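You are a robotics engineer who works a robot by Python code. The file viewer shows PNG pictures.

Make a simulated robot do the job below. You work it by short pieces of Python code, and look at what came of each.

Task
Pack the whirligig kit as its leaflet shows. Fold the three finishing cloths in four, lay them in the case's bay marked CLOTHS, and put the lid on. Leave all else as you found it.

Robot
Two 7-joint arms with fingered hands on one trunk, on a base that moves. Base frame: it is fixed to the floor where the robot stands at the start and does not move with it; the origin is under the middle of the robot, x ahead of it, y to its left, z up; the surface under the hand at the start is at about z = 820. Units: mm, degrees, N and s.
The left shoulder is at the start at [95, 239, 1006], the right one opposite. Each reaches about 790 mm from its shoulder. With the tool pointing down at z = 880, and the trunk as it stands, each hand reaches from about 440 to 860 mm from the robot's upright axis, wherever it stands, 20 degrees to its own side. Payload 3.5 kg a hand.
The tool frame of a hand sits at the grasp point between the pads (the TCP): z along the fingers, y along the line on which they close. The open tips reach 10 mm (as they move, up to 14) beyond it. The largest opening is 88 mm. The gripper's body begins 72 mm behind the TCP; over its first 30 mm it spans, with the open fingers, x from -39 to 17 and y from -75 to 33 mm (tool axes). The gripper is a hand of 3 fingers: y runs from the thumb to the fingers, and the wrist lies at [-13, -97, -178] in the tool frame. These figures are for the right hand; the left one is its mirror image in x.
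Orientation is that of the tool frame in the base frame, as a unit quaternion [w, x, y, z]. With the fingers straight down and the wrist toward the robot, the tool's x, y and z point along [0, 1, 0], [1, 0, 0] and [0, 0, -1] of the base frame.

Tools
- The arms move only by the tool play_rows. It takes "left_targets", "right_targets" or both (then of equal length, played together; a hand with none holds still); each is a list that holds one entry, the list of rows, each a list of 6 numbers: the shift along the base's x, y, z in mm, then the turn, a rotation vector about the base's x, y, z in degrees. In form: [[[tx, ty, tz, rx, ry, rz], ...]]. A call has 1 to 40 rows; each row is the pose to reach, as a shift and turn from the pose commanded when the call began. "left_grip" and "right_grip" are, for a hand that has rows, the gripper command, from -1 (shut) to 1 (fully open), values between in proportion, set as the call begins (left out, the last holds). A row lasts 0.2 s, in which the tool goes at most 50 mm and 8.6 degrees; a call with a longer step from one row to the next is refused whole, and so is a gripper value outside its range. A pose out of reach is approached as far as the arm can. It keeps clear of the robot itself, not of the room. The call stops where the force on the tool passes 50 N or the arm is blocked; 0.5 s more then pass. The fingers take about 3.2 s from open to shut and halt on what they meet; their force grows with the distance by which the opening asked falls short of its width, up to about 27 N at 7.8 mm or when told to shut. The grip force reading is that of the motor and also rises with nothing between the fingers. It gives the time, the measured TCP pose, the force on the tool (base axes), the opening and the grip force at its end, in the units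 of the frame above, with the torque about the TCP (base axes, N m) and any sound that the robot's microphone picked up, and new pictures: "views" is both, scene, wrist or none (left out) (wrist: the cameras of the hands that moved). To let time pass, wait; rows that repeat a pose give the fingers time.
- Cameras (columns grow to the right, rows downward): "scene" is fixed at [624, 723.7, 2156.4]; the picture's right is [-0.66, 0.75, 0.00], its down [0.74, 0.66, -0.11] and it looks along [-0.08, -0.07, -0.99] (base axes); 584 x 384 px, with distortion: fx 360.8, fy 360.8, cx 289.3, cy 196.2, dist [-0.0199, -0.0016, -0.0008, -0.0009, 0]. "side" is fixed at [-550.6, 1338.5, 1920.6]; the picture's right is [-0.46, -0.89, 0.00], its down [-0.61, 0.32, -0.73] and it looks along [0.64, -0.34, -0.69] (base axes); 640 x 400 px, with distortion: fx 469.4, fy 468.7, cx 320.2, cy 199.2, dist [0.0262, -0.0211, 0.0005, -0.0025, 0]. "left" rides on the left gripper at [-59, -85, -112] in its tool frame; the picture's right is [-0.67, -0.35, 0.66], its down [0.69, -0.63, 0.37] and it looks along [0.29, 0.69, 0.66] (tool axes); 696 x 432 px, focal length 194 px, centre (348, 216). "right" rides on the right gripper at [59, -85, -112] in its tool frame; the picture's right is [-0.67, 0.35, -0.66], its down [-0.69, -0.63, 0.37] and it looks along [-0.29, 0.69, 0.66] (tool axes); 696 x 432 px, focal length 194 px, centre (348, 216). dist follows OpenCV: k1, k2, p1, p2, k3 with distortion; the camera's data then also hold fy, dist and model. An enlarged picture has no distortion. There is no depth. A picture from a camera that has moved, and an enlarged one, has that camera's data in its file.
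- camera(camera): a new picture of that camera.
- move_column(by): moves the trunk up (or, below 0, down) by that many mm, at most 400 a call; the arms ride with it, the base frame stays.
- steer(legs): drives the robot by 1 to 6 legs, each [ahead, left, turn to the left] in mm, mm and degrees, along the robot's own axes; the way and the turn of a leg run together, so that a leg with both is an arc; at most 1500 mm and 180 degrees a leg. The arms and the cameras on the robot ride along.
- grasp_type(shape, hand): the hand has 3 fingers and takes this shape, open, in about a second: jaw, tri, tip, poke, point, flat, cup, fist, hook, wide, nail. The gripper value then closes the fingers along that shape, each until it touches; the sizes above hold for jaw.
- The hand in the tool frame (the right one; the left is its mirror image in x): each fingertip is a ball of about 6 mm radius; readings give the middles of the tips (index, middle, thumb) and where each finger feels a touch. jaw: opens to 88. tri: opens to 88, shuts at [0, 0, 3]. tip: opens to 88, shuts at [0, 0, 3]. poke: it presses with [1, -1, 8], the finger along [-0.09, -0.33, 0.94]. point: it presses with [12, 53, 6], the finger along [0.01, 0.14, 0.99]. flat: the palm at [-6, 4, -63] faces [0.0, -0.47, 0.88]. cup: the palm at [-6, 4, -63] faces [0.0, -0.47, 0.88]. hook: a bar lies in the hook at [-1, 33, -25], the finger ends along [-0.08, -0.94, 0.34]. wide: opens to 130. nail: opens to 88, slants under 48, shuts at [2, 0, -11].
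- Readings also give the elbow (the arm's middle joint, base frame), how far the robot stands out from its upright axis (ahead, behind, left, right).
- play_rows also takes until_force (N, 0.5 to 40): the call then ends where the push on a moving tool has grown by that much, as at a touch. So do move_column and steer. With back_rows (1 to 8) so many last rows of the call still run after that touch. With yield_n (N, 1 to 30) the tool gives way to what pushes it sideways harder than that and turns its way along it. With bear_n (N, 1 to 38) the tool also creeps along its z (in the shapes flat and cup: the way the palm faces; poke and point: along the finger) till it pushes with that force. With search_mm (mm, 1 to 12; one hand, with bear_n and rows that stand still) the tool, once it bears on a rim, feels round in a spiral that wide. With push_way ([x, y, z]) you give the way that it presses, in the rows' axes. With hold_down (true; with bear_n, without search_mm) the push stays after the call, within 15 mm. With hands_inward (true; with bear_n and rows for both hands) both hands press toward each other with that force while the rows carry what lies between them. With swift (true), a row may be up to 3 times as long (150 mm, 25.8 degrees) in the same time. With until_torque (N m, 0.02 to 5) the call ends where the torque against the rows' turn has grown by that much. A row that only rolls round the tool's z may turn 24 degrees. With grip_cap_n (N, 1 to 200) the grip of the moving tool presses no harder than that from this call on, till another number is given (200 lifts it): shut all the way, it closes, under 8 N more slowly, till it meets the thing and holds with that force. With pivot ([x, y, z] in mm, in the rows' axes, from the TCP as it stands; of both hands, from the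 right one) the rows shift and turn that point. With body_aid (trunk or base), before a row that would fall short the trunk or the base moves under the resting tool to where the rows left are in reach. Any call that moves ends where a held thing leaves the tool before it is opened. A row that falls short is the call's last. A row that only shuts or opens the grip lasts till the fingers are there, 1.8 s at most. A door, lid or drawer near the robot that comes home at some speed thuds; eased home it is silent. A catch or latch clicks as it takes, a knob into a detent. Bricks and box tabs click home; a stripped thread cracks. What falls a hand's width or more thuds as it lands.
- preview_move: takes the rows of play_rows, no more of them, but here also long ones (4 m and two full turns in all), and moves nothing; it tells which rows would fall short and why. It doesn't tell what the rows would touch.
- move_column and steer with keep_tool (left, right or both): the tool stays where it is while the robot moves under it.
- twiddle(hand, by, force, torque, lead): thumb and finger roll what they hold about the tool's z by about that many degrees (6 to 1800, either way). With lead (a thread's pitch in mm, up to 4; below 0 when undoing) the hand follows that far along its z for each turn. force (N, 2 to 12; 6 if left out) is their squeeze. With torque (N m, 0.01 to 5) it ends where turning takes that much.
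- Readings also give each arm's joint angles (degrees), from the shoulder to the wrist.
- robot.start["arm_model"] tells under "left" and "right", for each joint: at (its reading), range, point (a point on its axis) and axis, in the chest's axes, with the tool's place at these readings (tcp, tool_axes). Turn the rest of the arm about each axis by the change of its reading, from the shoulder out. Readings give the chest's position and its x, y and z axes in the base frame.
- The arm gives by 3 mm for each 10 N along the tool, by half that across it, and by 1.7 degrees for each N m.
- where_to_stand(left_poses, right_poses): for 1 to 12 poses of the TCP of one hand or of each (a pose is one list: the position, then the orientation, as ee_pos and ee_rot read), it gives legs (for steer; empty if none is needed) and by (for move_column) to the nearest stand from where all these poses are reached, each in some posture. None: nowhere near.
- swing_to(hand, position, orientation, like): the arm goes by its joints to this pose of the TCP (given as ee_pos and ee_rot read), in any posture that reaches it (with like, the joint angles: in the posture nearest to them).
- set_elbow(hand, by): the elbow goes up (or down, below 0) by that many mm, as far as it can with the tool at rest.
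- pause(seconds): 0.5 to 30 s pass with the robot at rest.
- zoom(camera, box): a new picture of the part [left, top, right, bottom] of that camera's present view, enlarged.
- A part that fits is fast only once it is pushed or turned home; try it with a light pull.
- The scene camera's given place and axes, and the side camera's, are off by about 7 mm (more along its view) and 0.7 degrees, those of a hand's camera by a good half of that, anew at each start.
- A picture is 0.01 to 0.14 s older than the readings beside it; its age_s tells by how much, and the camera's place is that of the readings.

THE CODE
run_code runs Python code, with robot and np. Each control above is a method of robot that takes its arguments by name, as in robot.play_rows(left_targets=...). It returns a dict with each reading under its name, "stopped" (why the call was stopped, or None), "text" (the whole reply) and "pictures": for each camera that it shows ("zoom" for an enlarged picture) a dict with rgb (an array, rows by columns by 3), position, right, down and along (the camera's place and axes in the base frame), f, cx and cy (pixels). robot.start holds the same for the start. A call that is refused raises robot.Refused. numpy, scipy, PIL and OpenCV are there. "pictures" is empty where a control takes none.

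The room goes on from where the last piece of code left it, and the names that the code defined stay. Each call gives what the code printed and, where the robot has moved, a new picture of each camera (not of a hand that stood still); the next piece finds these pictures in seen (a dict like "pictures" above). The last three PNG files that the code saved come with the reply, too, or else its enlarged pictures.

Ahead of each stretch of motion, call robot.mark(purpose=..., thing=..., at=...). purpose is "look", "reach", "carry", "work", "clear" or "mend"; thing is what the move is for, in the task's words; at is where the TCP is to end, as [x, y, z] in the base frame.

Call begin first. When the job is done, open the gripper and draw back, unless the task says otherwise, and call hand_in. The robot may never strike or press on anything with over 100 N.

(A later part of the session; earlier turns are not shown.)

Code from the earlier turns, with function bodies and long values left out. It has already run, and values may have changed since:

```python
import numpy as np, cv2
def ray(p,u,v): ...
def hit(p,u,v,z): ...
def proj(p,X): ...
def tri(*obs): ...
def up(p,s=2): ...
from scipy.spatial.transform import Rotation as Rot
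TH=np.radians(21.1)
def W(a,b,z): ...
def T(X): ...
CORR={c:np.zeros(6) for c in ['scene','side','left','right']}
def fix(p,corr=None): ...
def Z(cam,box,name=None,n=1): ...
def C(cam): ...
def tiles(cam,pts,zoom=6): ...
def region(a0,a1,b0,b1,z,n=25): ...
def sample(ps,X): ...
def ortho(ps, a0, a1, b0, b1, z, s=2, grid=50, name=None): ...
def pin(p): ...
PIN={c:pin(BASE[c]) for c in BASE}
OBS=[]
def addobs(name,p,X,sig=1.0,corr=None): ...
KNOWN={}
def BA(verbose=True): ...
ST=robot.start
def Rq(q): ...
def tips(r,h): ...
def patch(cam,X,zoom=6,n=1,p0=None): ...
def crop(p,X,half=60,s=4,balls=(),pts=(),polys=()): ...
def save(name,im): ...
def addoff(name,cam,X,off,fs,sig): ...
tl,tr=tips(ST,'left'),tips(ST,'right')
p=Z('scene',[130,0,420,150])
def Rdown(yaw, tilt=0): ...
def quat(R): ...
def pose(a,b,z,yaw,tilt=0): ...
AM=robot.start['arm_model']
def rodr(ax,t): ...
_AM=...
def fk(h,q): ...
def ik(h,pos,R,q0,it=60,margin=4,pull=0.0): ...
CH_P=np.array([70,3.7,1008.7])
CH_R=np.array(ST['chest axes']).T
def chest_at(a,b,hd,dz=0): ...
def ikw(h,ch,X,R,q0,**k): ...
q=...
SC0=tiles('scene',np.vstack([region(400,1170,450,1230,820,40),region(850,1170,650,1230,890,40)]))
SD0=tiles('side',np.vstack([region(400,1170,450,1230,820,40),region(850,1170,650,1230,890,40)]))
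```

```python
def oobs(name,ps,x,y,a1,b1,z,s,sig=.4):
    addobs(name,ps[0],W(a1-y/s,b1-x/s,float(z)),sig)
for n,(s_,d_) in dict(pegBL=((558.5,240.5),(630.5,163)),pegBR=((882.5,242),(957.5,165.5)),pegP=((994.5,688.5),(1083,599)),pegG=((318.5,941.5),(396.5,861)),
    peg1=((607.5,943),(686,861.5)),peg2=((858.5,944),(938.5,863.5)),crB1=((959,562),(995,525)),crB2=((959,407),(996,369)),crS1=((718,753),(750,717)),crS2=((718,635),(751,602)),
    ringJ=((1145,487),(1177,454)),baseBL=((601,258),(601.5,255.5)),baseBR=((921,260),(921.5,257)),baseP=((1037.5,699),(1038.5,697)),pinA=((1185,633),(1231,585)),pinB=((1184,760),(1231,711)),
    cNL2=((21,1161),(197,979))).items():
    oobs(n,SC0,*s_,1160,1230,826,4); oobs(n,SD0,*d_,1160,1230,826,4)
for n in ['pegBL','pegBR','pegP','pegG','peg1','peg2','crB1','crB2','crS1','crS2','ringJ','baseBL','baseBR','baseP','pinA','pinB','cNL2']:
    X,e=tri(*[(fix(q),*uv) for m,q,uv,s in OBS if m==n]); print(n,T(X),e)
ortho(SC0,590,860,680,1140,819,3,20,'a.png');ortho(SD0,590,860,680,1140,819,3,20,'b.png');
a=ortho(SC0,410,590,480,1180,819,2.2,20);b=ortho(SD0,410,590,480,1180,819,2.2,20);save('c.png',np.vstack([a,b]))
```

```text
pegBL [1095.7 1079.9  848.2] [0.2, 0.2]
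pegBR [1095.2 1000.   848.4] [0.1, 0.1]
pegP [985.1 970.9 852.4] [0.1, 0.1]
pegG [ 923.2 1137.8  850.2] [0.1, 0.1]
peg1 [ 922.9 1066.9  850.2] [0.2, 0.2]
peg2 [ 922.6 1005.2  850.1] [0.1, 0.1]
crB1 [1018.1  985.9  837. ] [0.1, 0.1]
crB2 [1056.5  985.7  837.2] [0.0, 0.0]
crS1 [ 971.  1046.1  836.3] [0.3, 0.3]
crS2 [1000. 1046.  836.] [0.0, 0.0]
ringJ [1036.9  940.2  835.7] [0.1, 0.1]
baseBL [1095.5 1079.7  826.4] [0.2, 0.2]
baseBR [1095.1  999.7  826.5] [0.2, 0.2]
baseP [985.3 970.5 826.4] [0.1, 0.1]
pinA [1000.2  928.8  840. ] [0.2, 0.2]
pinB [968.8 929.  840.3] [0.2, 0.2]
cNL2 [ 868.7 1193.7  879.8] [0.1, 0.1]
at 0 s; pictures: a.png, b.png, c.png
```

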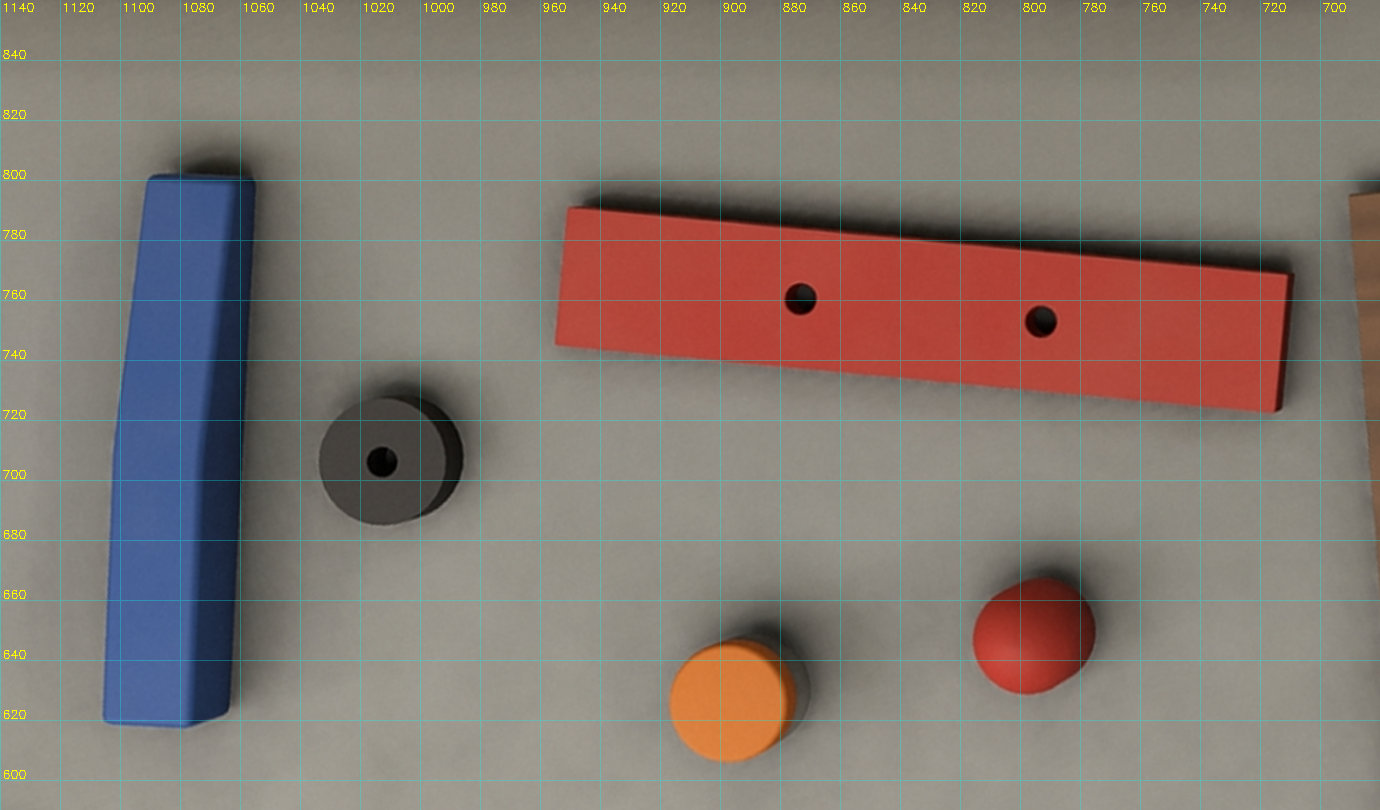

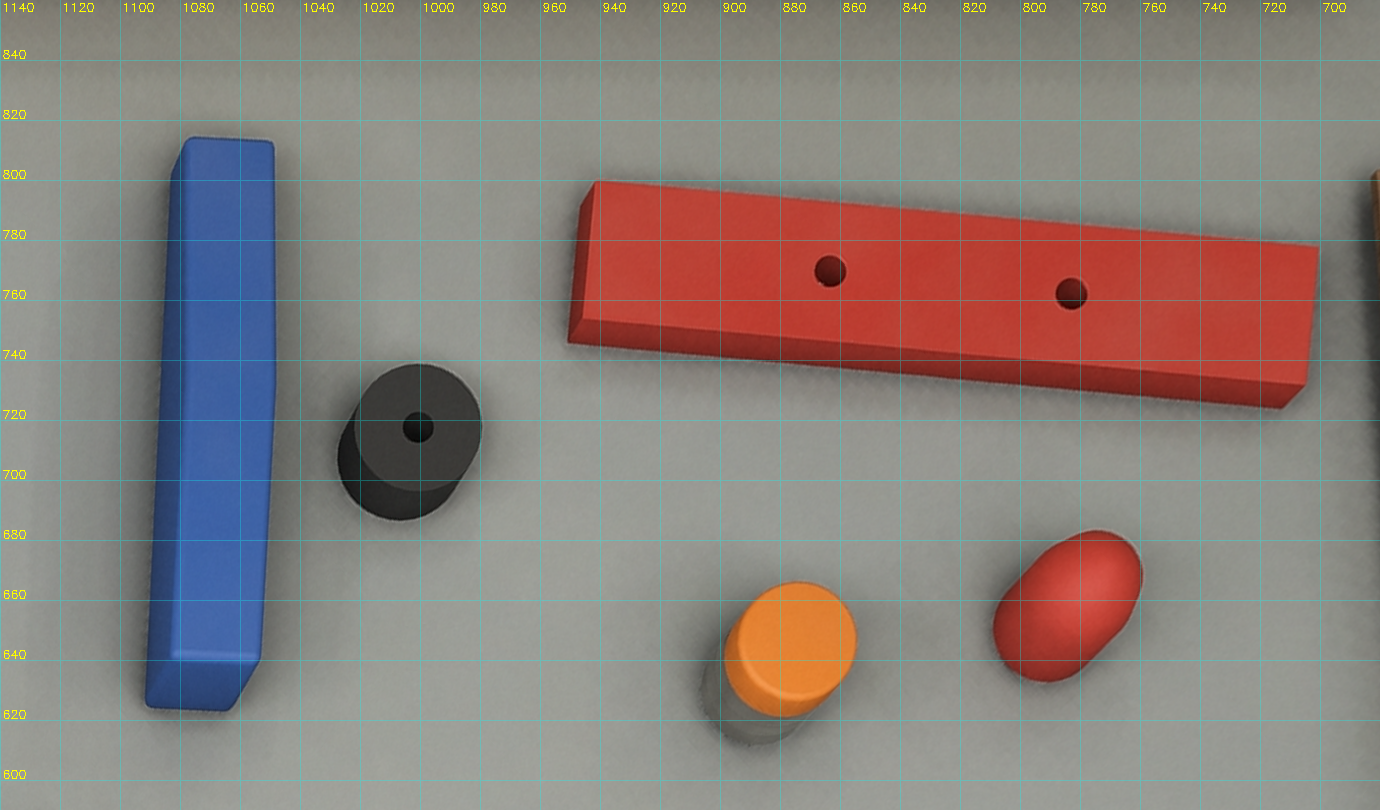

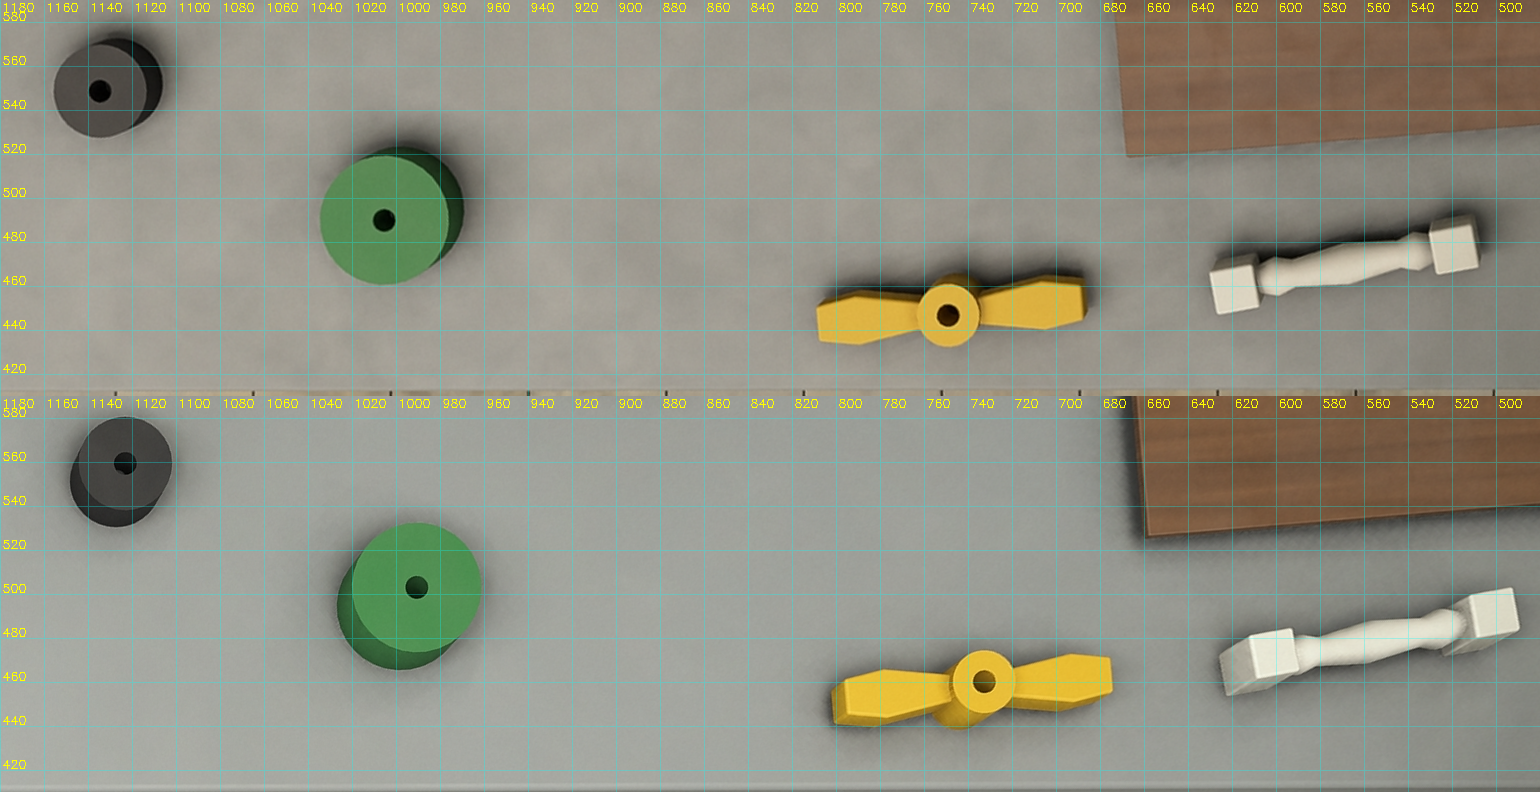

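```python
def planeview(ps,O,ex,ey,x0,x1,y0,y1,s=4,grid=10):
    # picture right = ex, picture down = ey
    Y,X=np.meshgrid(y0+np.arange(int((y1-y0)*s))/s,x0+np.arange(int((x1-x0)*s))/s,indexing='ij')
    im=sample(ps,np.array(O)+X[...,None]*ex+Y[...,None]*ey).copy(); ov=im.copy()
    for x in np.arange(np.ceil(x0/grid)*grid,x1,grid): cv2.line(ov,(int((x-x0)*s),0),(int((x-x0)*s),im.shape[0]),(0,255,255),1)
    for y in np.arange(np.ceil(y0/grid)*grid,y1,grid): cv2.line(ov,(0,int((y-y0)*s)),(im.shape[1],int((y-y0)*s)),(0,255,255),1)
    im=cv2.addWeighted(ov,.25,im,.75,0)
    for x in np.arange(np.ceil(x0/grid)*grid,x1,grid): cv2.putText(im,'%d'%x,(int((x-x0)*s)+1,10),0,.35,(255,255,0),1)
    for y in np.arange(np.ceil(y0/grid)*grid,y1,grid): cv2.putText(im,'%d'%y,(1,int((y-y0)*s)-1),0,.35,(255,255,0),1)
    return im
def handview(r,h,cam,xoff=0,s=5):
    R=Rq(r[h+'_ee_rot']).as_matrix(); O=np.array(r[h+'_ee_pos'])
    ps=[patch(cam,O-40*R[:,2],zoom=6 if cam in('side','scene') else 1.5,n=2)]
    return planeview(ps,O+xoff*R[:,0],-R[:,1],R[:,2],-75,75,-110,30,s)
save('a.png',np.hstack([handview(ST,'left','side',9),handview(ST,'right','side',5)]))
for n,(s_,d_) in dict(hL2=((800.5,299),(830,271)),hR2=((1041,321.5),(1071.5,293.5)),w1b=((382,462),(418,427)),jar=((728,703),(797,641)),
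    blueN1=((104,723),(171,657)),blueN2=((190,727),(259,661)),blueF1=((148,174),(188,136)),blueF2=((235,177),(275,140)),
    brd1=((569,207),(596,181)),brd2=((555,345),(583,318)),brd3=((1275,412),(1307,384))).items():
    oobs(n,SC0,*s_,860,1140,819,3); oobs(n,SD0,*d_,860,1140,819,3)
for n,(s_,d_) in dict(w2b=((100,91),(125,463)),gwb=((384,220),(416.5,587)),propb=((948,315),(984,681.5)),spL=((1235,288),(1275,654)),spR=((1454,248),(1495,613)),
    prL=((818,323),(846,697)),prR=((1082,300),(1111,675))).items():
    oobs(n,SC0,*s_,590,1180,819,2.2); oobs(n,SD0,d_[0],d_[1]-396,590,1180,819,2.2)
P=BA(False); print(CORR)
for n in P: 
    if n[:2] not in('tl','tr'): print(n,T(P[n]),end='; ')
```

```text
{'scene': array([-0.2, -0.1, -0.5, -1.3,  0.7, -7.6]), 'side': array([-0.7,  0.4, -0.3, -2. , -0.3,  8.9]), 'left': array([-0.1, -0. ,  0. ,  0.3,  6.3, -2.9]), 'right': array([ 0.3, -0.1, -0. , -3.7, -1.9,  7.2])}
bFL [717.9 109.  821.7]; bFR [ 724.6 -172.8  821.5]; bNL [435.4 107.3 821.5]; bNR [ 441.6 -174.7  821.5]; baseBL [1094.3 1078.9  827. ]; baseBR [1093.9  999.   827. ]; baseP [984.2 969.9 827. ]; blueF1 [ 801.5 1082.2  835.9]; blueF2 [ 800.4 1053.6  835.6]; blueN1 [ 623.1 1091.4  847.6]; blueN2 [ 621.8 1063.1  847.9]; brd1 [790.6 945.8 830.5]; brd2 [745.1 950.3 830.9]; brd3 [723.  712.3 831.6]; cNL [ 868.1 1192.7  880.4]; cNL2 [ 867.8 1192.9  880.4]; cNR [865.7 687.9 880.4]; crB1 [1017.   985.3  837.5]; crB2 [1055.4  985.1  837.7]; crS1 [ 969.9 1045.4  836.8]; crS2 [ 999.  1045.3  836.6]; gw [493.8 997.1 837.5]; gwb [494.1 997.6 837.6]; hL [759.5 868.9 831. ]; hL2 [760.3 869.1 831.3]; hR [752.3 789.5 831.1]; hR2 [752.9 789.7 831.4]; jar [629.3 888.  846.4]; lFL [794.7 687.3 830. ]; lFR [835.9 185.5 830.1]; lNL [521.1 665.3 830. ]; lNR [561.6 163.  829.9]; leafL [917.5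 615.5 825.3]; leafR [857.6 200.3 825. ]; pFR [1034.6 -162.6  821.5]; pNL [744.2 117.7 821.1]; pNR [ 751.1 -163.6  821.5]; peg1 [ 921.9 1066.3  850.7]; peg2 [ 921.6 1004.6  850.6]; pegBL [1094.5 1079.1  848.7]; pegBR [1094.   999.3  848.9]; pegG [ 922.2 1137.   850.7]; pegP [984.1 970.4 852.9]; pinA [999.2 928.3 840.5]; pinB [967.8 928.4 840.8]; prL [446.7 803.9 834. ]; prR [456.9 685.2 833.7]; prop [451.5 744.1 838.4]; propb [451.7 744.7 838.1]; ringJ [1035.8  939.7  836.2]; spL [463.8 615.8 839. ]; spR [481.9 517.8 839.2]; w1 [ 706.6 1005.8  834. ]; w1b [ 706.8 1006.   834.4]; w2 [ 550.9 1126.5  834. ]; w2b [ 551.2 1126.7  834.2];
at 0 s; pictures: a.png
```

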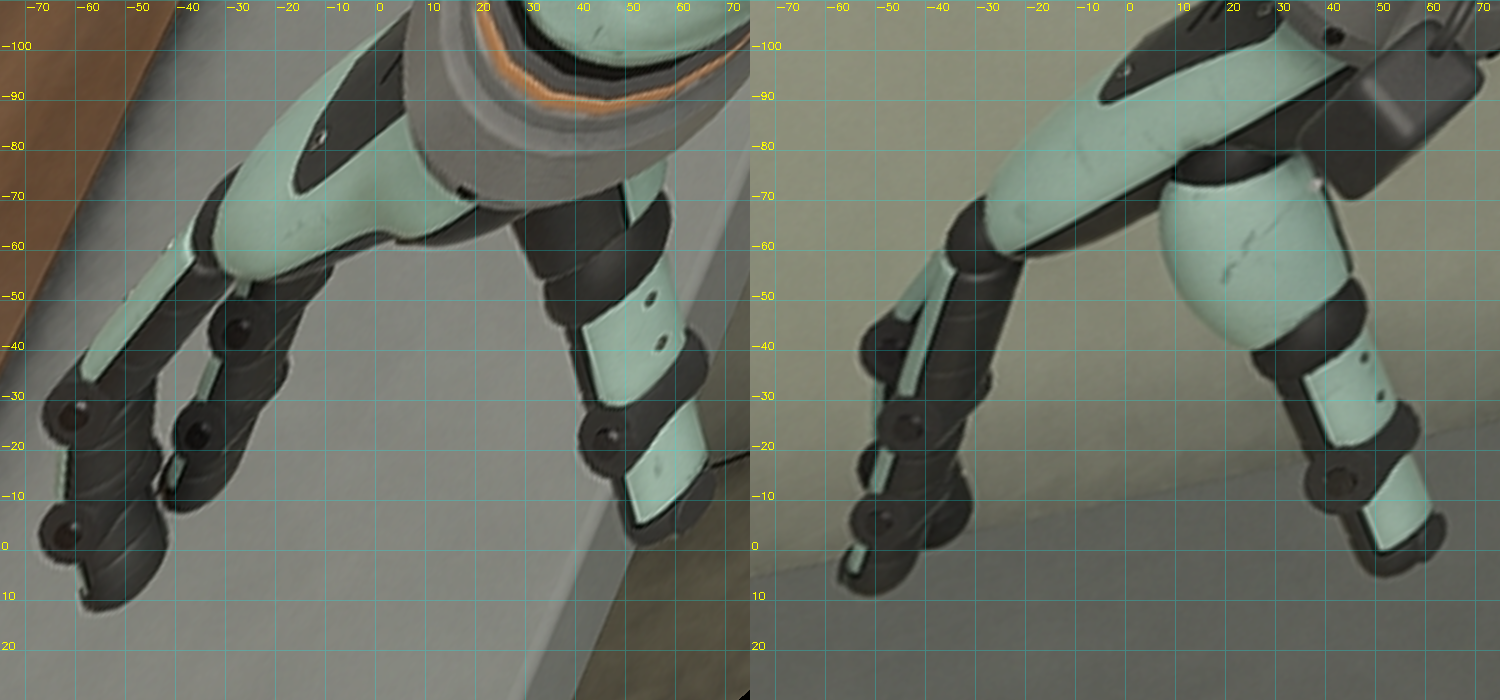

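```python
def selfclear(pts_c,h):
    # distance of the forearm/wrist/hand points (chest frame) from a chest box
    seg=[pts_c[3]+(pts_c[5]-pts_c[3])*t for t in np.linspace(0,1,6)]
    seg=np.array(seg); d=np.maximum(np.abs(seg-[0,0,-40])-[110,171,170],0)
    return np.linalg.norm(d,axis=1).min()-45
QL=[np.array([60,40,-20,70,0,0,0.]),np.array(ST['left_joint angles']),np.array([40,70,60,90,120,-90,0.])]
def sols(h,ch,X,R,n=12,seed=0):
    rng=np.random.default_rng(seed); m=_AM[h]; out=[]
    for i in range(n):
        q0=m['at'] if i==0 else rng.uniform(m['rng'][:,0]*.8,m['rng'][:,1]*.8)
        q,e1,e2,pts=ikw(h,ch,X,R,q0)
        if e1<1 and e2<.5:
            pc=fk(h,q)[2]
            out.append((q,T(pts[3]),selfclear(pc,h),np.minimum(q-m['rng'][:,0],m['rng'][:,1]-q).min()))
    return out
ch=chest_at(200,880,-45)
for nm,(a,b,z,y) in dict(boardP=(756,829,833,-5),boardT=(1094,1039,850,0),blueP=(712,1072,840,88),blueT=(1036,1080,850,0)).items():
    print(nm)
    for s in sols('left',ch,W(a,b,z),Rdown(y)): print('  ',s[0].round(0),s[1].round(0),round(s[2]),round(s[3]))
```

```text
boardP
   [-62. 112.  75. 138.  87. -96. 135.] [ 690. 1123. 1096.] 154 4
   [ -62.  112.   75.  138. -151.   96. -103.] [ 690. 1123. 1096.] 154 4
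   [-61. 112.  74. 138.  87. -96. 135.] [ 690. 1123. 1096.] 154 5
   [ -18.  113.   32.  140. -146.   93. -100.] [ 689. 1120. 1105.] 154 4
   [-56. 112.  70. 138.  88. -96. 135.] [ 689. 1123. 1097.] 154 6
boardT
   [ 37.  92. -12.  53.  95. -70.  41.] [ 718. 1115. 1007.] 313 51
   [117.  58. 129.  55. -80. -55. -33.] [ 751.  915. 1084.] 237 18
   [-52. 133.   6.  44. -23.  38. 168.] [ 719. 1038. 1099.] 262 4
   [  39.   76.   19.   53. -160.   88.  167.] [ 725. 1090.  944.] 305 4
   [ 79.  49.  81.  55.  -4. -95.  -2.] [753. 926. 942.] 265 53
   [ -53.  141.  -13.   44. -151.  -39.   -7.] [ 723. 1007. 1100.] 247 6
   [  54.   60.   47.   54.   42. -101.   26.] [ 739. 1020.  906.] 285 52
   [ 58. 101. -53.  55. 110. -57.  38.] [ 716. 1109. 1050.] 308 46
blueP
   [ -60.   82.   70.  139.  149. -155. -134.] [ 590. 1239. 1064.] 214 5
   [ -62.   83.   72.  138. -160.  151.  -83.] [ 589. 1237. 1070.] 214 4
blueT
   [ -7.  88.  33.  72.  92. -74.  48.] [ 668. 1182.  997.] 325 59
   [ -45.  102.   47.   70. -103.   53. -164.] [ 666. 1170. 1071.] 315 8
   [125.  57. 125.  75. -70. -56. -53.] [ 739.  908. 1120.] 225 22
   [-12. 132. -33.  72. -19.  24. 168.] [ 683. 1073. 1157.] 263 4
   [  14.   73.   40.   73. -160.   96.  168.] [ 680. 1153.  919.] 313 4
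   [  75.   44.   84.   76.    6. -110.   -5.] [743. 918. 910.] 261 54
   [ -39.  101.   43.   70. -105.   55. -165.] [ 666. 1173. 1064.] 317 7
   [ -21.  138.  -34.   71. -160.  -24.  -19.] [ 689. 1045. 1161.] 250 4
   [  40.   55.   57.   75.   54. -116.   33.] [ 709. 1055.  860.] 278 48
   [ 50. 118. -65.  75. 119. -40.  37.] [ 670. 1144. 1114.] 299 29
at 0 s; pictures: none, as the robot has not moved
```

```python
ps=C('side'); q=fix(ps)
p=Z('side',[440,250,640,400]); save('a.png',up(p)); pa=p
p=Z('side',[60,200,300,400]); save('b.png',up(p)); pb=p
p=Z('scene',[440,130,584,300]); save('c.png',up(p)); pc=p
```

```text
at 0 s; pictures: a.png, b.png, c.png
```

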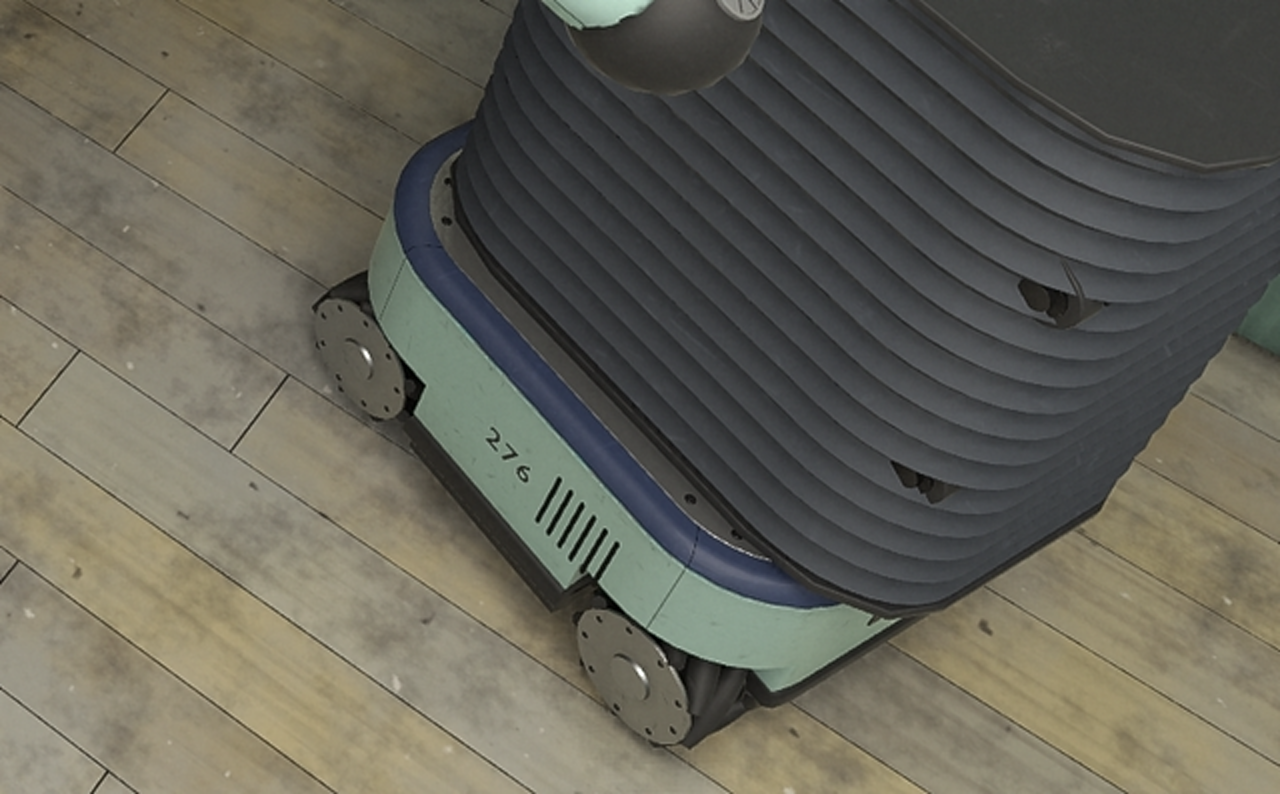

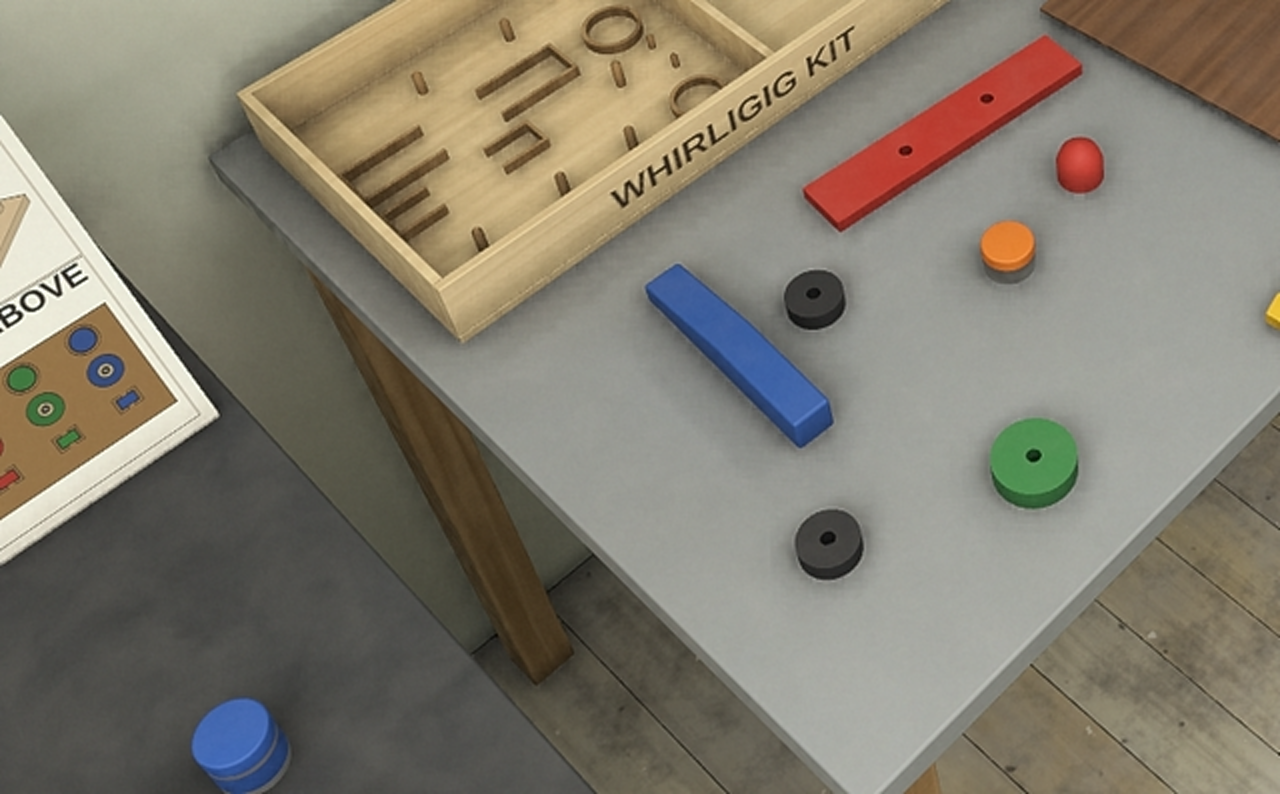

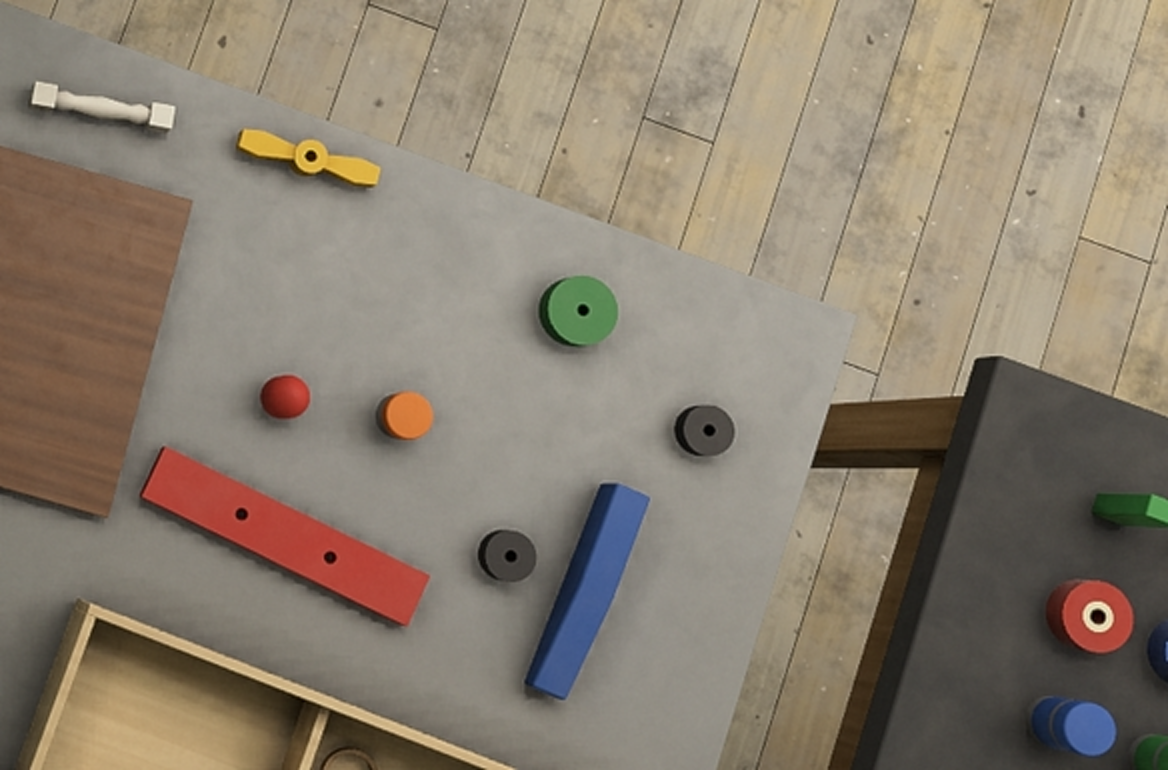

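```python
q=fix(pa)
print('wheel bottoms',hit(q,385/2,420/2,0),hit(q,665/2,745/2,0),'hubs',hit(q,360/2,358/2,55),hit(q,632/2,678/2,55))
q=fix(pb)
print('leg',[T(hit(q,u/2,v/2,0)) for u,v in [(538,686),(573,657),(513,660)]],'wall',T(hit(q,590/2,556/2,0)),'corners',T(hit(q,208/2,157/2,819)),T(hit(q,860/2,792/2,819)))
q=fix(pc)
print('tab2',[T(hit(q,u/2,v/2,819)) for u,v in [(1001,357),(875,768)]],T(hit(q,855/2,316/2,819)))
def shoulder(a,b,hd,h='left'):
    cp,cR=chest_at(a,b,hd); return T(cp+cR@_AM[h]['pt'][1])
def wrist(a,b,z,yaw,h='left',tilt=0):
    return T(W(a,b,z)+Rdown(yaw,tilt).apply([13 if h=='left' else -13,-97,-178]))
for e in [20,30,45,60,90,120,130,138,144]:
    q_=_AM['left']['at'].copy(); q_[3]=e; pts=fk('left',q_)[2]; print(e,round(np.linalg.norm(pts[5]-pts[1])),end='; ')
print()
for kw in [dict(left_poses=[pose(1094,1039,850,0),pose(756,829,833,-5),pose(712,1072,840,88),pose(1036,1080,850,0)]),
           dict(left_poses=[pose(452,744,835,5),pose(473,567,835,10),pose(984,970,850,0),pose(984,1108,850,0)]),
           dict(left_poses=[pose(452,744,835,5),pose(473,567,835,10),pose(984,970,850,0),pose(984,1108,850,0),pose(494,997,833,45),pose(551,1127,833,0),pose(922,1137,850,30)]),
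           dict(right_poses=[pose(452,744,835,5),pose(473,567,835,10),pose(984,970,850,0),pose(984,1108,850,0)])]:
    r=robot.where_to_stand(**kw); print(r['text'].replace('\n',' '), T(list(r['legs'][0][:2])+[0]) if r.get('legs') else None)
```

```text
wheel bottoms [124.2 170.1   0. ] [-197.2  167.     0. ] hubs [160.9 182.7  55. ] [-156.6  184.2   55. ]
leg [array([1093.6, 1201.5,   -0. ]), array([1093. , 1157.6,    0. ]), array([1138.4, 1202.3,    0. ])] wall [1178.9 1074.     0. ] corners [1165.2 1224.7  819. ] [ 419.2 1218.1  819. ]
tab2 [array([ 402.4, 1345. ,  819. ]), array([ 762.2, 1343.8,  819. ])] [ 412.7 1220.8  819. ]
20 588; 30 582; 45 564; 60 537; 90 456; 120 344; 130 301; 138 265; 144 237; 
legs: [[-75.0, 900.0, 0.0], [0.0, 0.0, -30.0]] by: 100.0 [254.  866.7   0. ]
legs: [[-150.0, 975.0, 0.0], [0.0, 0.0, -60.0]] by: 200.0 [211.1 963.6   0. ]
legs: [[-150.0, 900.0, 0.0], [0.0, 0.0, -30.0]] by: 200.0 [184.1 893.7   0. ]
legs: [[-225.0, 1050.0, 0.0], [0.0, 0.0, 60.0]] by: 0.0 [ 168.1 1060.6    0. ]
at 0 s; pictures: scene, side
```

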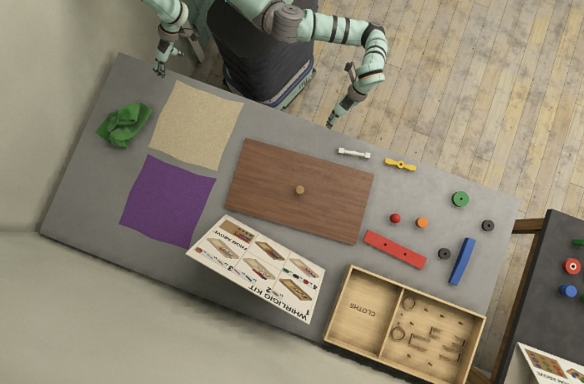

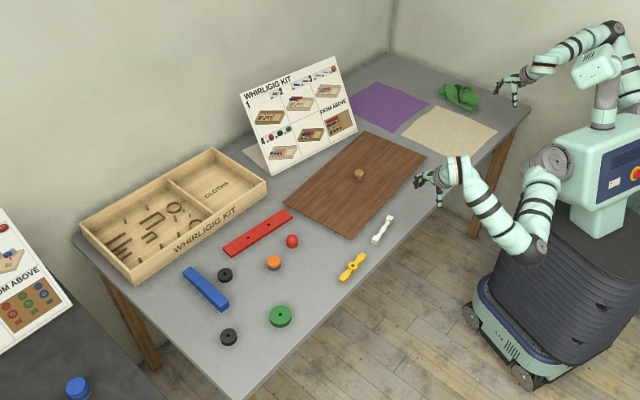

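```python
def family(h,ch,X,R,q0,n=14):
    # postures along the self-motion, starting near q0
    cp,cR=ch; pos=cR.T@(X-cp); Rm=cR.T@R.as_matrix(); m=_AM[h]
    q,e1,e2=ik(h,pos,Rm,q0,it=80)
    if e1>1 or e2>.5: return []
    out=[q]
    for sg in (1,-1):
        qq=q.copy(); prev=None
        for i in range(n):
            p,Rc,pts,axs=fk(h,qq); J=np.vstack([np.cross(axs,p-pts).T/200,axs.T]); v=np.linalg.svd(J)[2][-1]
            v=v*sg if prev is None else v*np.sign(v@prev); prev=v
            qn,e1,e2=ik(h,pos,Rm,qq+v*18,it=8)
            if e1>1 or e2>.5 or np.abs(qn-qq).max()<2: break
            qq=qn; out.append(qq)
    return out
def score(h,ch,q):
    m=_AM[h]; pc=fk(h,q)[2]; el=ch[0]+ch[1]@pc[3]
    mg=np.minimum(q-m['rng'][:,0],m['rng'][:,1]-q); mg[3]=min((q[3]-30)*1.5,(144-q[3])*2)
    return min(mg.min(),(el[2]-890)/2,selfclear(pc,h)/2)
SEED={'left':[np.array([20,90,0,80,95,-75,45.]),np.array([-40,100,60,125,90,-95,110.])],'right':[np.array([20,90,0,80,-95,75,-45.]),np.array([-40,100,-60,125,-90,95,-110.]),np.array(ST['right_joint angles'])]}
def best(h,ch,a,b,z,yaw,tilt=0):
    bs=(-99,None)
    for q0 in SEED[h]:
        fam=family(h,ch,W(a,b,z),Rdown(yaw,tilt),q0,8)
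        for q in fam:
            s=score(h,ch,q)
            if s>bs[0]: bs=(s,q)
        if bs[0]>15: break
    return bs
TASK=dict(bdP=(756,829,833,-5),bdT=(1094,1039,870,0),blP=(712,1072,840,88),blT=(1036,1080,860,0),prP=(452,744,835,5),spP=(473,567,835,10),prT=(984,970,860,0),spT=(984,1108,860,0),
  jar=(629,888,835,0),jar6=(629,888,835,60),kn=(650,790,835,0),w1=(707,1006,833,0),w16=(707,1006,833,60),w2=(551,1127,833,0),w2b=(551,1127,833,-90),w2c=(551,1127,833,90),gw=(494,997,833,0),gwb=(494,997,833,90),gwT=(922,1137,860,30))
import time; t0=time.time()
print(' '*18,' '.join('%5s'%k for k in TASK))
for a0,b0,hd in [(190,950,-45),(190,1030,-45),(190,980,-60),(190,1050,-60),(190,1130,-60),(130,950,-30),(130,750,-30),(100,780,-45),(150,650,-30)]:
    ch=chest_at(a0,b0,hd)
    print('%18s'%str((a0,b0,hd)),' '.join('%5d'%best('left',ch,*v)[0] for v in TASK.values()))
print(time.time()-t0)
```

```text
bdP   bdT   blP   blT   prP   spP   prT   spT   jar  jar6    kn    w1   w16    w2   w2b   w2c    gw   gwb   gwT
   (190, 950, -45)    19    35   -99    51   -99     7    50    47   -99   -99   -99   -99   -99   -99   -99   -99   -99   -99    38
  (190, 1030, -45)    25    34   -99    55   -99     8    58    55   -99   -99     7   -99   -99   -99   -99   -99   -99   -99    48
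   (190, 980, -60)    16    37   -99    39   -99     4    40    33   -99   -99   -99   -99   -99   -99   -99   -99   -99   -99    23
  (190, 1050, -60)    24    40   -99    43   -99     6    52    35   -99   -99   -99   -99   -99   -99   -99   -99   -99   -99    30
  (190, 1130, -60)    23    39   -99    56     4     7    51    41   -99   -99     6   -99   -99   -99   -99   -99   -99   -99    35
   (130, 950, -30)    45   -99   -99     5   -99    16    45    51     4   -99    19    24   -99   -99     9   -99   -99   -99    59
   (130, 750, -30)    34   -99   -99   -99   -99   -99    46    10   -99   -99   -99    26     7     9   -99   -99   -99   -99    52
   (100, 780, -45)    37   -99   -99   -99   -99   -99    40   -29   -99   -99   -99    24    10    13   -99   -99   -99   -99    44
   (150, 650, -30)    30   -99     9   -99   -99   -99    41   -99   -99   -99   -99    22    27    11   -99    14   -99   -99    36
17.89215064048767
at 0 s; pictures: none, as the robot has not moved
```

```python
def best2(h,ch,a,b,z,yaw,tilt=0,n=7):
    bs=(-99,None); rng=np.random.default_rng(1); m=_AM[h]
    X=W(a,b,z); R=Rdown(yaw,tilt)
    w=X+R.apply([13 if h=='left' else -13,-97,-178]); d=np.linalg.norm(w-(ch[0]+ch[1]@m['pt'][1]))
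    if d>588 or d<240: return (-999,None)
    for i in range(n):
        q0=SEED[h][i] if i<len(SEED[h]) else rng.uniform(m['rng'][:,0]*.8,m['rng'][:,1]*.8)
        for q in family(h,ch,X,R,q0,6):
            s=score(h,ch,q)
            if s>bs[0]: bs=(s,q)
        if bs[0]>15: break
    return bs
t0=time.time()
print(' '*22,' '.join('%5s'%k for k in TASK))
for a0,b0,hd,dz in [(190,1050,-60,0),(190,880,-50,0),(190,830,-50,0),(175,1050,-60,150),(175,900,-50,150),(175,800,-50,150),(140,950,-40,200),(100,900,-45,150),(100,1000,-45,150),(60,900,-45,0),(140,800,-30,150)]:
    ch=chest_at(a0,b0,hd,dz)
    print('%22s'%str((a0,b0,hd,dz)),' '.join('%5d'%best2('left',ch,*v)[0] for v in TASK.values()))
print(time.time()-t0)
```

```text
bdP   bdT   blP   blT   prP   spP   prT   spT   jar  jar6    kn    w1   w16    w2   w2b   w2c    gw   gwb   gwT
   (190, 1050, -60, 0)    24    40     8    43   -99    11    52    35  -999    14   -61  -999   -99  -999  -999  -999  -999  -999    30
    (190, 880, -50, 0)     4    29   -99    47  -999   -99    45    38  -999  -999  -999  -999  -999  -999    13  -999  -999  -999    28
    (190, 830, -50, 0)  -999    17    12    47  -999   -99    41    38  -999  -999  -999  -999  -999  -999    12  -999  -999  -999    27
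 (175, 1050, -60, 150)    37    24    30    60   -99    11    70    57   -99    33   -11   -99    19  -999  -999  -999  -999   -99    49
  (175, 900, -50, 150)    25  -999    25    47   -19   -99    68    61  -999   -99   -99   -99     8  -999    24  -999  -999  -999    51
  (175, 800, -50, 150)    19  -999    20    23  -999   -11    62    48  -999  -999  -999    16    14    26    19  -999  -999  -999    51
  (140, 950, -40, 200)    56  -999    24  -999     6     8    51    51    22    37    28    29    14  -999    33   -99  -999    12    73
  (100, 900, -45, 150)    58  -999    24  -999    -9     2    42    27     4    29    29    30   -99  -999    33     4  -999  -999    63
 (100, 1000, -45, 150)    56  -999    23  -999   -10    12    36    41    24    33    22    30    11  -999    25    11  -999    11    71
     (60, 900, -45, 0)    55  -999    26  -999   -99    11  -999  -999     9    23    25    33    12  -999    15   -99  -999  -999    46
  (140, 800, -30, 150)    47  -999    12  -999   -99    -6    48    27   -99    18    17    31   -99     9    30   -99  -999  -999    64
24.469798803329468
at 0 s; pictures: none, as the robot has not moved
```

```python
R00=Rdown(-21.1)
def probe(x,z,y=226):
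    r=robot.where_to_stand(left_poses=[[float(x),float(y),float(z)]+[float(v) for v in quat(R00)]])
    return r.get('legs'),r.get('by')
t0=time.time()
for z in [850,1000,1150,1300]:
    print(z,[(x,probe(x,z)) for x in range(700,841,20)])
print(time.time()-t0)
```

```text
850 [(700, ([[75.0, 0.0, 0.0]], 0.0)), (720, ([[75.0, 0.0, 0.0]], 0.0)), (740, ([[75.0, 0.0, 0.0]], 0.0)), (760, ([[150.0, 0.0, 0.0]], 0.0)), (780, ([[150.0, 0.0, 0.0]], 0.0)), (800, ([[150.0, 0.0, 0.0]], 0.0)), (820, ([[150.0, 0.0, 0.0]], 0.0)), (840, ([[225.0, 0.0, 0.0]], 0.0))]
1000 [(700, ([[75.0, 0.0, 0.0]], 0.0)), (720, ([[150.0, 0.0, 0.0]], 0.0)), (740, ([[150.0, 0.0, 0.0]], 0.0)), (760, ([[150.0, 0.0, 0.0]], 0.0)), (780, ([[150.0, 0.0, 0.0]], 0.0)), (800, ([[225.0, 0.0, 0.0]], 0.0)), (820, ([[225.0, 0.0, 0.0]], 0.0)), (840, ([[225.0, 0.0, 0.0]], 0.0))]
1150 [(700, ([[150.0, 0.0, 0.0]], 100.0)), (720, ([[150.0, 0.0, 0.0]], 100.0)), (740, ([[225.0, 0.0, 0.0]], 0.0)), (760, ([[225.0, 0.0, 0.0]], 0.0)), (780, ([[225.0, 0.0, 0.0]], 100.0)), (800, ([[225.0, 0.0, 0.0]], 100.0)), (820, ([[225.0, 0.0, 0.0], [0.0, 0.0, -15.0]], 0.0)), (840, ([[225.0, 0.0, 0.0], [0.0, 0.0, -15.0]], 100.0))]
1300 [(700, ([[225.0, 0.0, 0.0]], 200.0)), (720, ([[225.0, 0.0, 0.0]], 200.0)), (740, ([[225.0, 0.0, 0.0]], 200.0)), (760, ([[225.0, -75.0, 0.0]], 300.0)), (780, ([[225.0, 0.0, 0.0], [0.0, 0.0, -15.0]], 200.0)), (800, ([[225.0, 0.0, 0.0], [0.0, 0.0, -15.0]], 200.0)), (820, ([[300.0, 0.0, 0.0], [0.0, 0.0, -15.0]], 100.0)), (840, ([[225.0, 0.0, 0.0], [0.0, 0.0, -30.0]], 200.0))]
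6.751347780227661
at 0 s; pictures: scene, side
```

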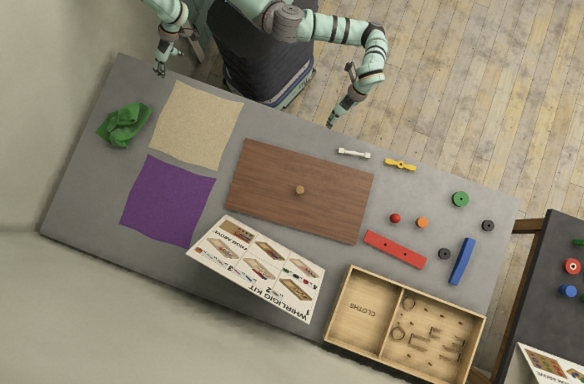

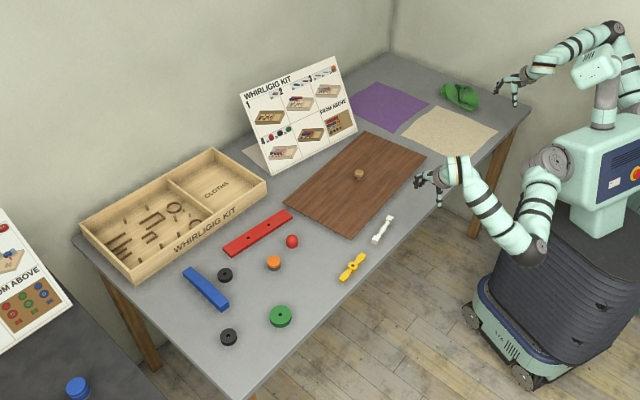

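```python
def rodv(ax,t):
    K=np.array([[0,-ax[2],ax[1]],[ax[2],0,-ax[0]],[-ax[1],ax[0],0]]); t=np.asarray(t)[...,None,None]
    return np.eye(3)+np.sin(t)*K+(1-np.cos(t))*(K@K)
def pk1(w,u,v):
    u=u-(u@w)[...,None]*w; v=v-(v@w)[...,None]*w
    return np.arctan2(np.cross(u,v)@w,(u*v).sum(-1))
def dec3(w1,w2,w3,R,sg):
    v=R@w3; u=w3; c=w1@w2
    al=(c*(w2@u)-v@w1)/(c*c-1); be=(c*(v@w1)-w2@u)/(c*c-1); n=np.cross(w1,w2)
    g2=(1-al**2-be**2-2*al*be*c)/(n@n); ok=g2>=0
    z=al[:,None]*w1+be[:,None]*w2+sg*np.sqrt(np.maximum(g2,0))[:,None]*n
    t2=pk1(w2,np.broadcast_to(u,z.shape),z); t1=pk1(w1,z,v)
    R3=np.swapaxes(rodv(w1,t1)@rodv(w2,t2),1,2)@R; e=np.cross(w3,w2)
    return np.stack([t1,t2,pk1(w3,np.broadcast_to(e,z.shape),R3@e)],1),ok
for h,m in _AM.items():
    es=np.arange(16,145,1.); m['es']=es
    m['wv']=np.array([m['pt'][3]+rodr(m['ax'][3],np.radians(e-m['at'][3]))@(m['pt'][5]-m['pt'][3])-m['pt'][1] for e in es]); m['ds']=np.linalg.norm(m['wv'],axis=1)
    m['woff']=m['R'].T@(m['pt'][5]-m['tcp'])
PSI=np.radians(np.arange(0,360,5.))
def allik(h,ch,X,R):
    m=_AM[h]; cp,cR=ch; Rm=cR.T@R.as_matrix(); w=cR.T@(X-cp)+Rm@m['woff']-m['pt'][1]; d=np.linalg.norm(w)
    if d>m['ds'][0] or d<m['ds'][-1]: return np.zeros((0,7)),np.zeros(0),np.zeros((0,3))
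    e=np.interp(-d,-m['ds'],m['es']); R4=rodr(m['ax'][3],np.radians(e-m['at'][3]))
    v=m['pt'][3]+R4@(m['pt'][5]-m['pt'][3])-m['pt'][1]; v/=np.linalg.norm(v); w/=d
    ax=np.cross(v,w); Ra=rodr(ax/np.linalg.norm(ax),np.arctan2(np.linalg.norm(ax),v@w))
    Rs=rodv(w,PSI)@Ra; Rw=np.swapaxes(Rs@R4,1,2)@Rm@m['R'].T
    el=m['pt'][1]+Rs@(m['pt'][3]-m['pt'][1]); wr=m['pt'][1]+w*d
    seg=el[:,None]+(wr-el)[:,None]*np.linspace(0,1,5)[:,None]
    cl=np.linalg.norm(np.maximum(np.abs(seg-[0,0,-40])-[100,171,170],0),axis=2).min(1)-45
    elw=el@cR.T+cp; Q=[];S=[];E=[]
    for s1 in(1,-1):
        a,ok1=dec3(*m['ax'][:3],Rs,s1)
        for s2 in(1,-1):
            b,ok2=dec3(*m['ax'][4:],Rw,s2)
            q=np.degrees(np.hstack([a,np.zeros((len(a),1)),b]))+m['at']; q[:,3]=e; q=(q+180)%360-180
            mg=np.minimum(q-m['rng'][:,0],m['rng'][:,1]-q); mg[:,3]=min((e-25)*1.5,(144-e)*2)
            sc=np.minimum(np.minimum(mg.min(1),(elw[:,2]-885)/2),cl/2); k=ok1&ok2&(mg.min(1)>-99)
            Q.append(q[k]);S.append(sc[k]);E.append(elw[k])
    return np.vstack(Q),np.concatenate(S),np.vstack(E)
def bestq(h,ch,a,b,z,yaw,tilt=0,branch=None):
    Q,S,E=allik(h,ch,W(a,b,z),Rdown(yaw,tilt))
    if branch is not None: k=np.sign(Q[:,5])==branch; Q,S,E=Q[k],S[k],E[k]
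    if len(S)==0: return -99,None,None
    i=S.argmax(); return S[i],Q[i],T(E[i])
ch=chest_at(0,0,0)
print(bestq('left',chest_at(190,1050,-60),1094,1039,870,0,branch=-1))
for yaw in [-60,-30,0,30,60,90,120,150]:
    print('yaw',yaw,'   left=',list(range(700,-301,-100)))
    for a in range(800,149,-75):
        print('%4d'%a,' '.join('%4s'%(lambda s:'.' if s<0 else int(s))(bestq('left',ch,a,b,835,yaw,branch=-1)[0]) for b in range(700,-301,-100)))
print(T(hit(fix(C('scene')),517,343,819)),T(hit(fix(C('side')),73,302,825)))
```

```text
(np.float64(39.18465029625809), array([ 36. ,  80.5,  16.8,  51.1,  70.9, -89. ,  52.4]), array([ 739.2, 1153.1,  972.3]))
yaw -60    left= [700, 600, 500, 400, 300, 200, 100, 0, -100, -200, -300]
 800    .    .    .    .    .    .    .    .    .    .    .
 725    .    .    .    .    .    .    .    .    .    .    .
 650    .    .    .   17   38   41   48   50   16    .    .
 575    .    .   29   31   38   46   52   58   52   28    .
 500    .    8   26   29   39   50   60   66   57   39    7
 425    .   23   27   28   40   26   26   41   58   41   21
 350    .   25   29   29   12    .    .   12   41   40   22
 275   26   29   33   22    .    .    .    .    6    6   13
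 200   30   34   24    9    .    .    .    .    .    .    .
yaw -30    left= [700, 600, 500, 400, 300, 200, 100, 0, -100, -200, -300]
 800    .    .    .    .    .    .    .    .    .    .    .
 725    .    .    .    .   28   39   34    6    .    .    .
 650    .    .   18   47   54   62   66   59   38    .    .
 575    .    8   42   49   60   69   69   65   50   29    .
 500    .   36   41   50   50   41   45   63   53   35    5
 425   14   32   39   43   18    7   12   33   53   35   14
 350   30   31   33   19    .    .    .    7   22   22   15
 275   26   33   35    2    .    .    .    .    .    .    1
 200   32   37   36    .    .    .    .    .    .    .    .
yaw 0    left= [700, 600, 500, 400, 300, 200, 100, 0, -100, -200, -300]
 800    .    .    .    .    .    .    .    .    .    .    .
 725    .    .    .   33   51   54   43    9    .    .    .
 650    .    .   54   67   71   69   66   54   29    .    .
 575    .   52   58   58   64   68   67   60   42   17    .
 500   30   52   56   52   35   32   43   43   43   25    .
 425   43   43   43   23    3    .   13   28   29   26    0
 350   39   36   34    .    .    .    .   13   13   14    3
 275   33   36   20    .    .    .    .    .    .    .    .
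 200   37   40   15    .    .    .    .    .    .    .    .
yaw 30    left= [700, 600, 500, 400, 300, 200, 100, 0, -100, -200, -300]
 800    .    .    .    .    .    .    .    .    .    .    .
 725    .    .    2   39   49   45   24    .    .    .    .
 650    .   28   66   70   67   55   47   44    .    .    .
 575   17   58   58   62   55   40   33   33   31    .    .
 500   57   57   57   45   35   27   21   21   23   11    .
 425   47   45   40   14    2    7   10   11   14   15    .
 350   42   43   17    .    .    .    2   16   16    7    .
 275   39   40    1    .    .    .    .    .    .    .    .
 200   39   37    .    .    .    .    .    .    .    .    .
yaw 60    left= [700, 600, 500, 400, 300, 200, 100, 0, -100, -200, -300]
 800    .    .    .    .    .    .    .    .    .    .    .
 725    .    .    .   14   21    3    .    .    .    .    .
 650    .   22   58   48   35   29   26    .    .    .    .
 575   25   61   55   37   23   17   17   18    .    .    .
 500   56   56   49   27   13    8   14   14    9    .    .
 425   52   49   40   20    7   18   23   20   17    .    .
 350   43   42   13    .    .    .   23   17   11    6    .
 275   42   30    .    .    .    .    .    .    .    .    .
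 200   39   21    .    .    .    .    .    .    .    .    .
yaw 90    left= [700, 600, 500, 400, 300, 200, 100, 0, -100, -200, -300]
 800    .    .    .    .    .    .    .    .    .    .    .
 725    .    .    .    .    .    .    .    .    .    .    .
 650    .    .   27   28   19   18    .    .    .    .    .
 575    .   46   30   18    9   15   16   12    .    .    .
 500   54   39   25   14   17   19   13    5    .    .    .
 425   55   37   24   13   23   20   11    2    .    .    .
 350   45   38   24    6    4   18    9    0    0    .    .
 275   43   33    .    .    .    .    6    .    .    .    .
 200   42   18    .    .    .    .    .    .    .    .    .
yaw 120    left= [700, 600, 500, 400, 300, 200, 100, 0, -100, -200, -300]
 800    .    .    .    .    .    .    .    .    .    .    .
 725    .    .    .    .    .    .    .    .    .    .    .
 650    .    .    .    .    .    .    .    .    .    .    .
 575    .    3   37   24   16    9    3    .    .    .    .
 500   15   43   29   18   12    2    .    4    .    .    .
 425   46   38   26   21   13    4    .    3   13    .    .
 350   46   38   25   22   14    5    .    2   11    .    .
 275   43   39   17    .    .    5    .    .    6    0    .
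 200   42   29    .    .    .    .    .    .    .    .    .
yaw 150    left= [700, 600, 500, 400, 300, 200, 100, 0, -100, -200, -300]
 800    .    .    .    .    .    .    .    .    .    .    .
 725    .    .    .    .    .    .    .    .    .    .    .
 650    .    .    .    .    .    .    .    .    .    .    .
 575    .    .    .    9    .    9    .    .    .    .    .
 500    .   25   36   24   14    4    3   15    .    .    .
 425   22   45   31   19    7    .    1   10   18    .    .
 350   47   42   28   15    2    .    1   10   17    .    .
 275   45   42   29   15    5    .    0    4   10    8    .
 200   43   44   14    .    .    .    0    2    8    5    .
[ 918.  1362.9  819. ] [ 944.6 1332.   825. ]
at 0 s; pictures: none, as the robot has not moved
```

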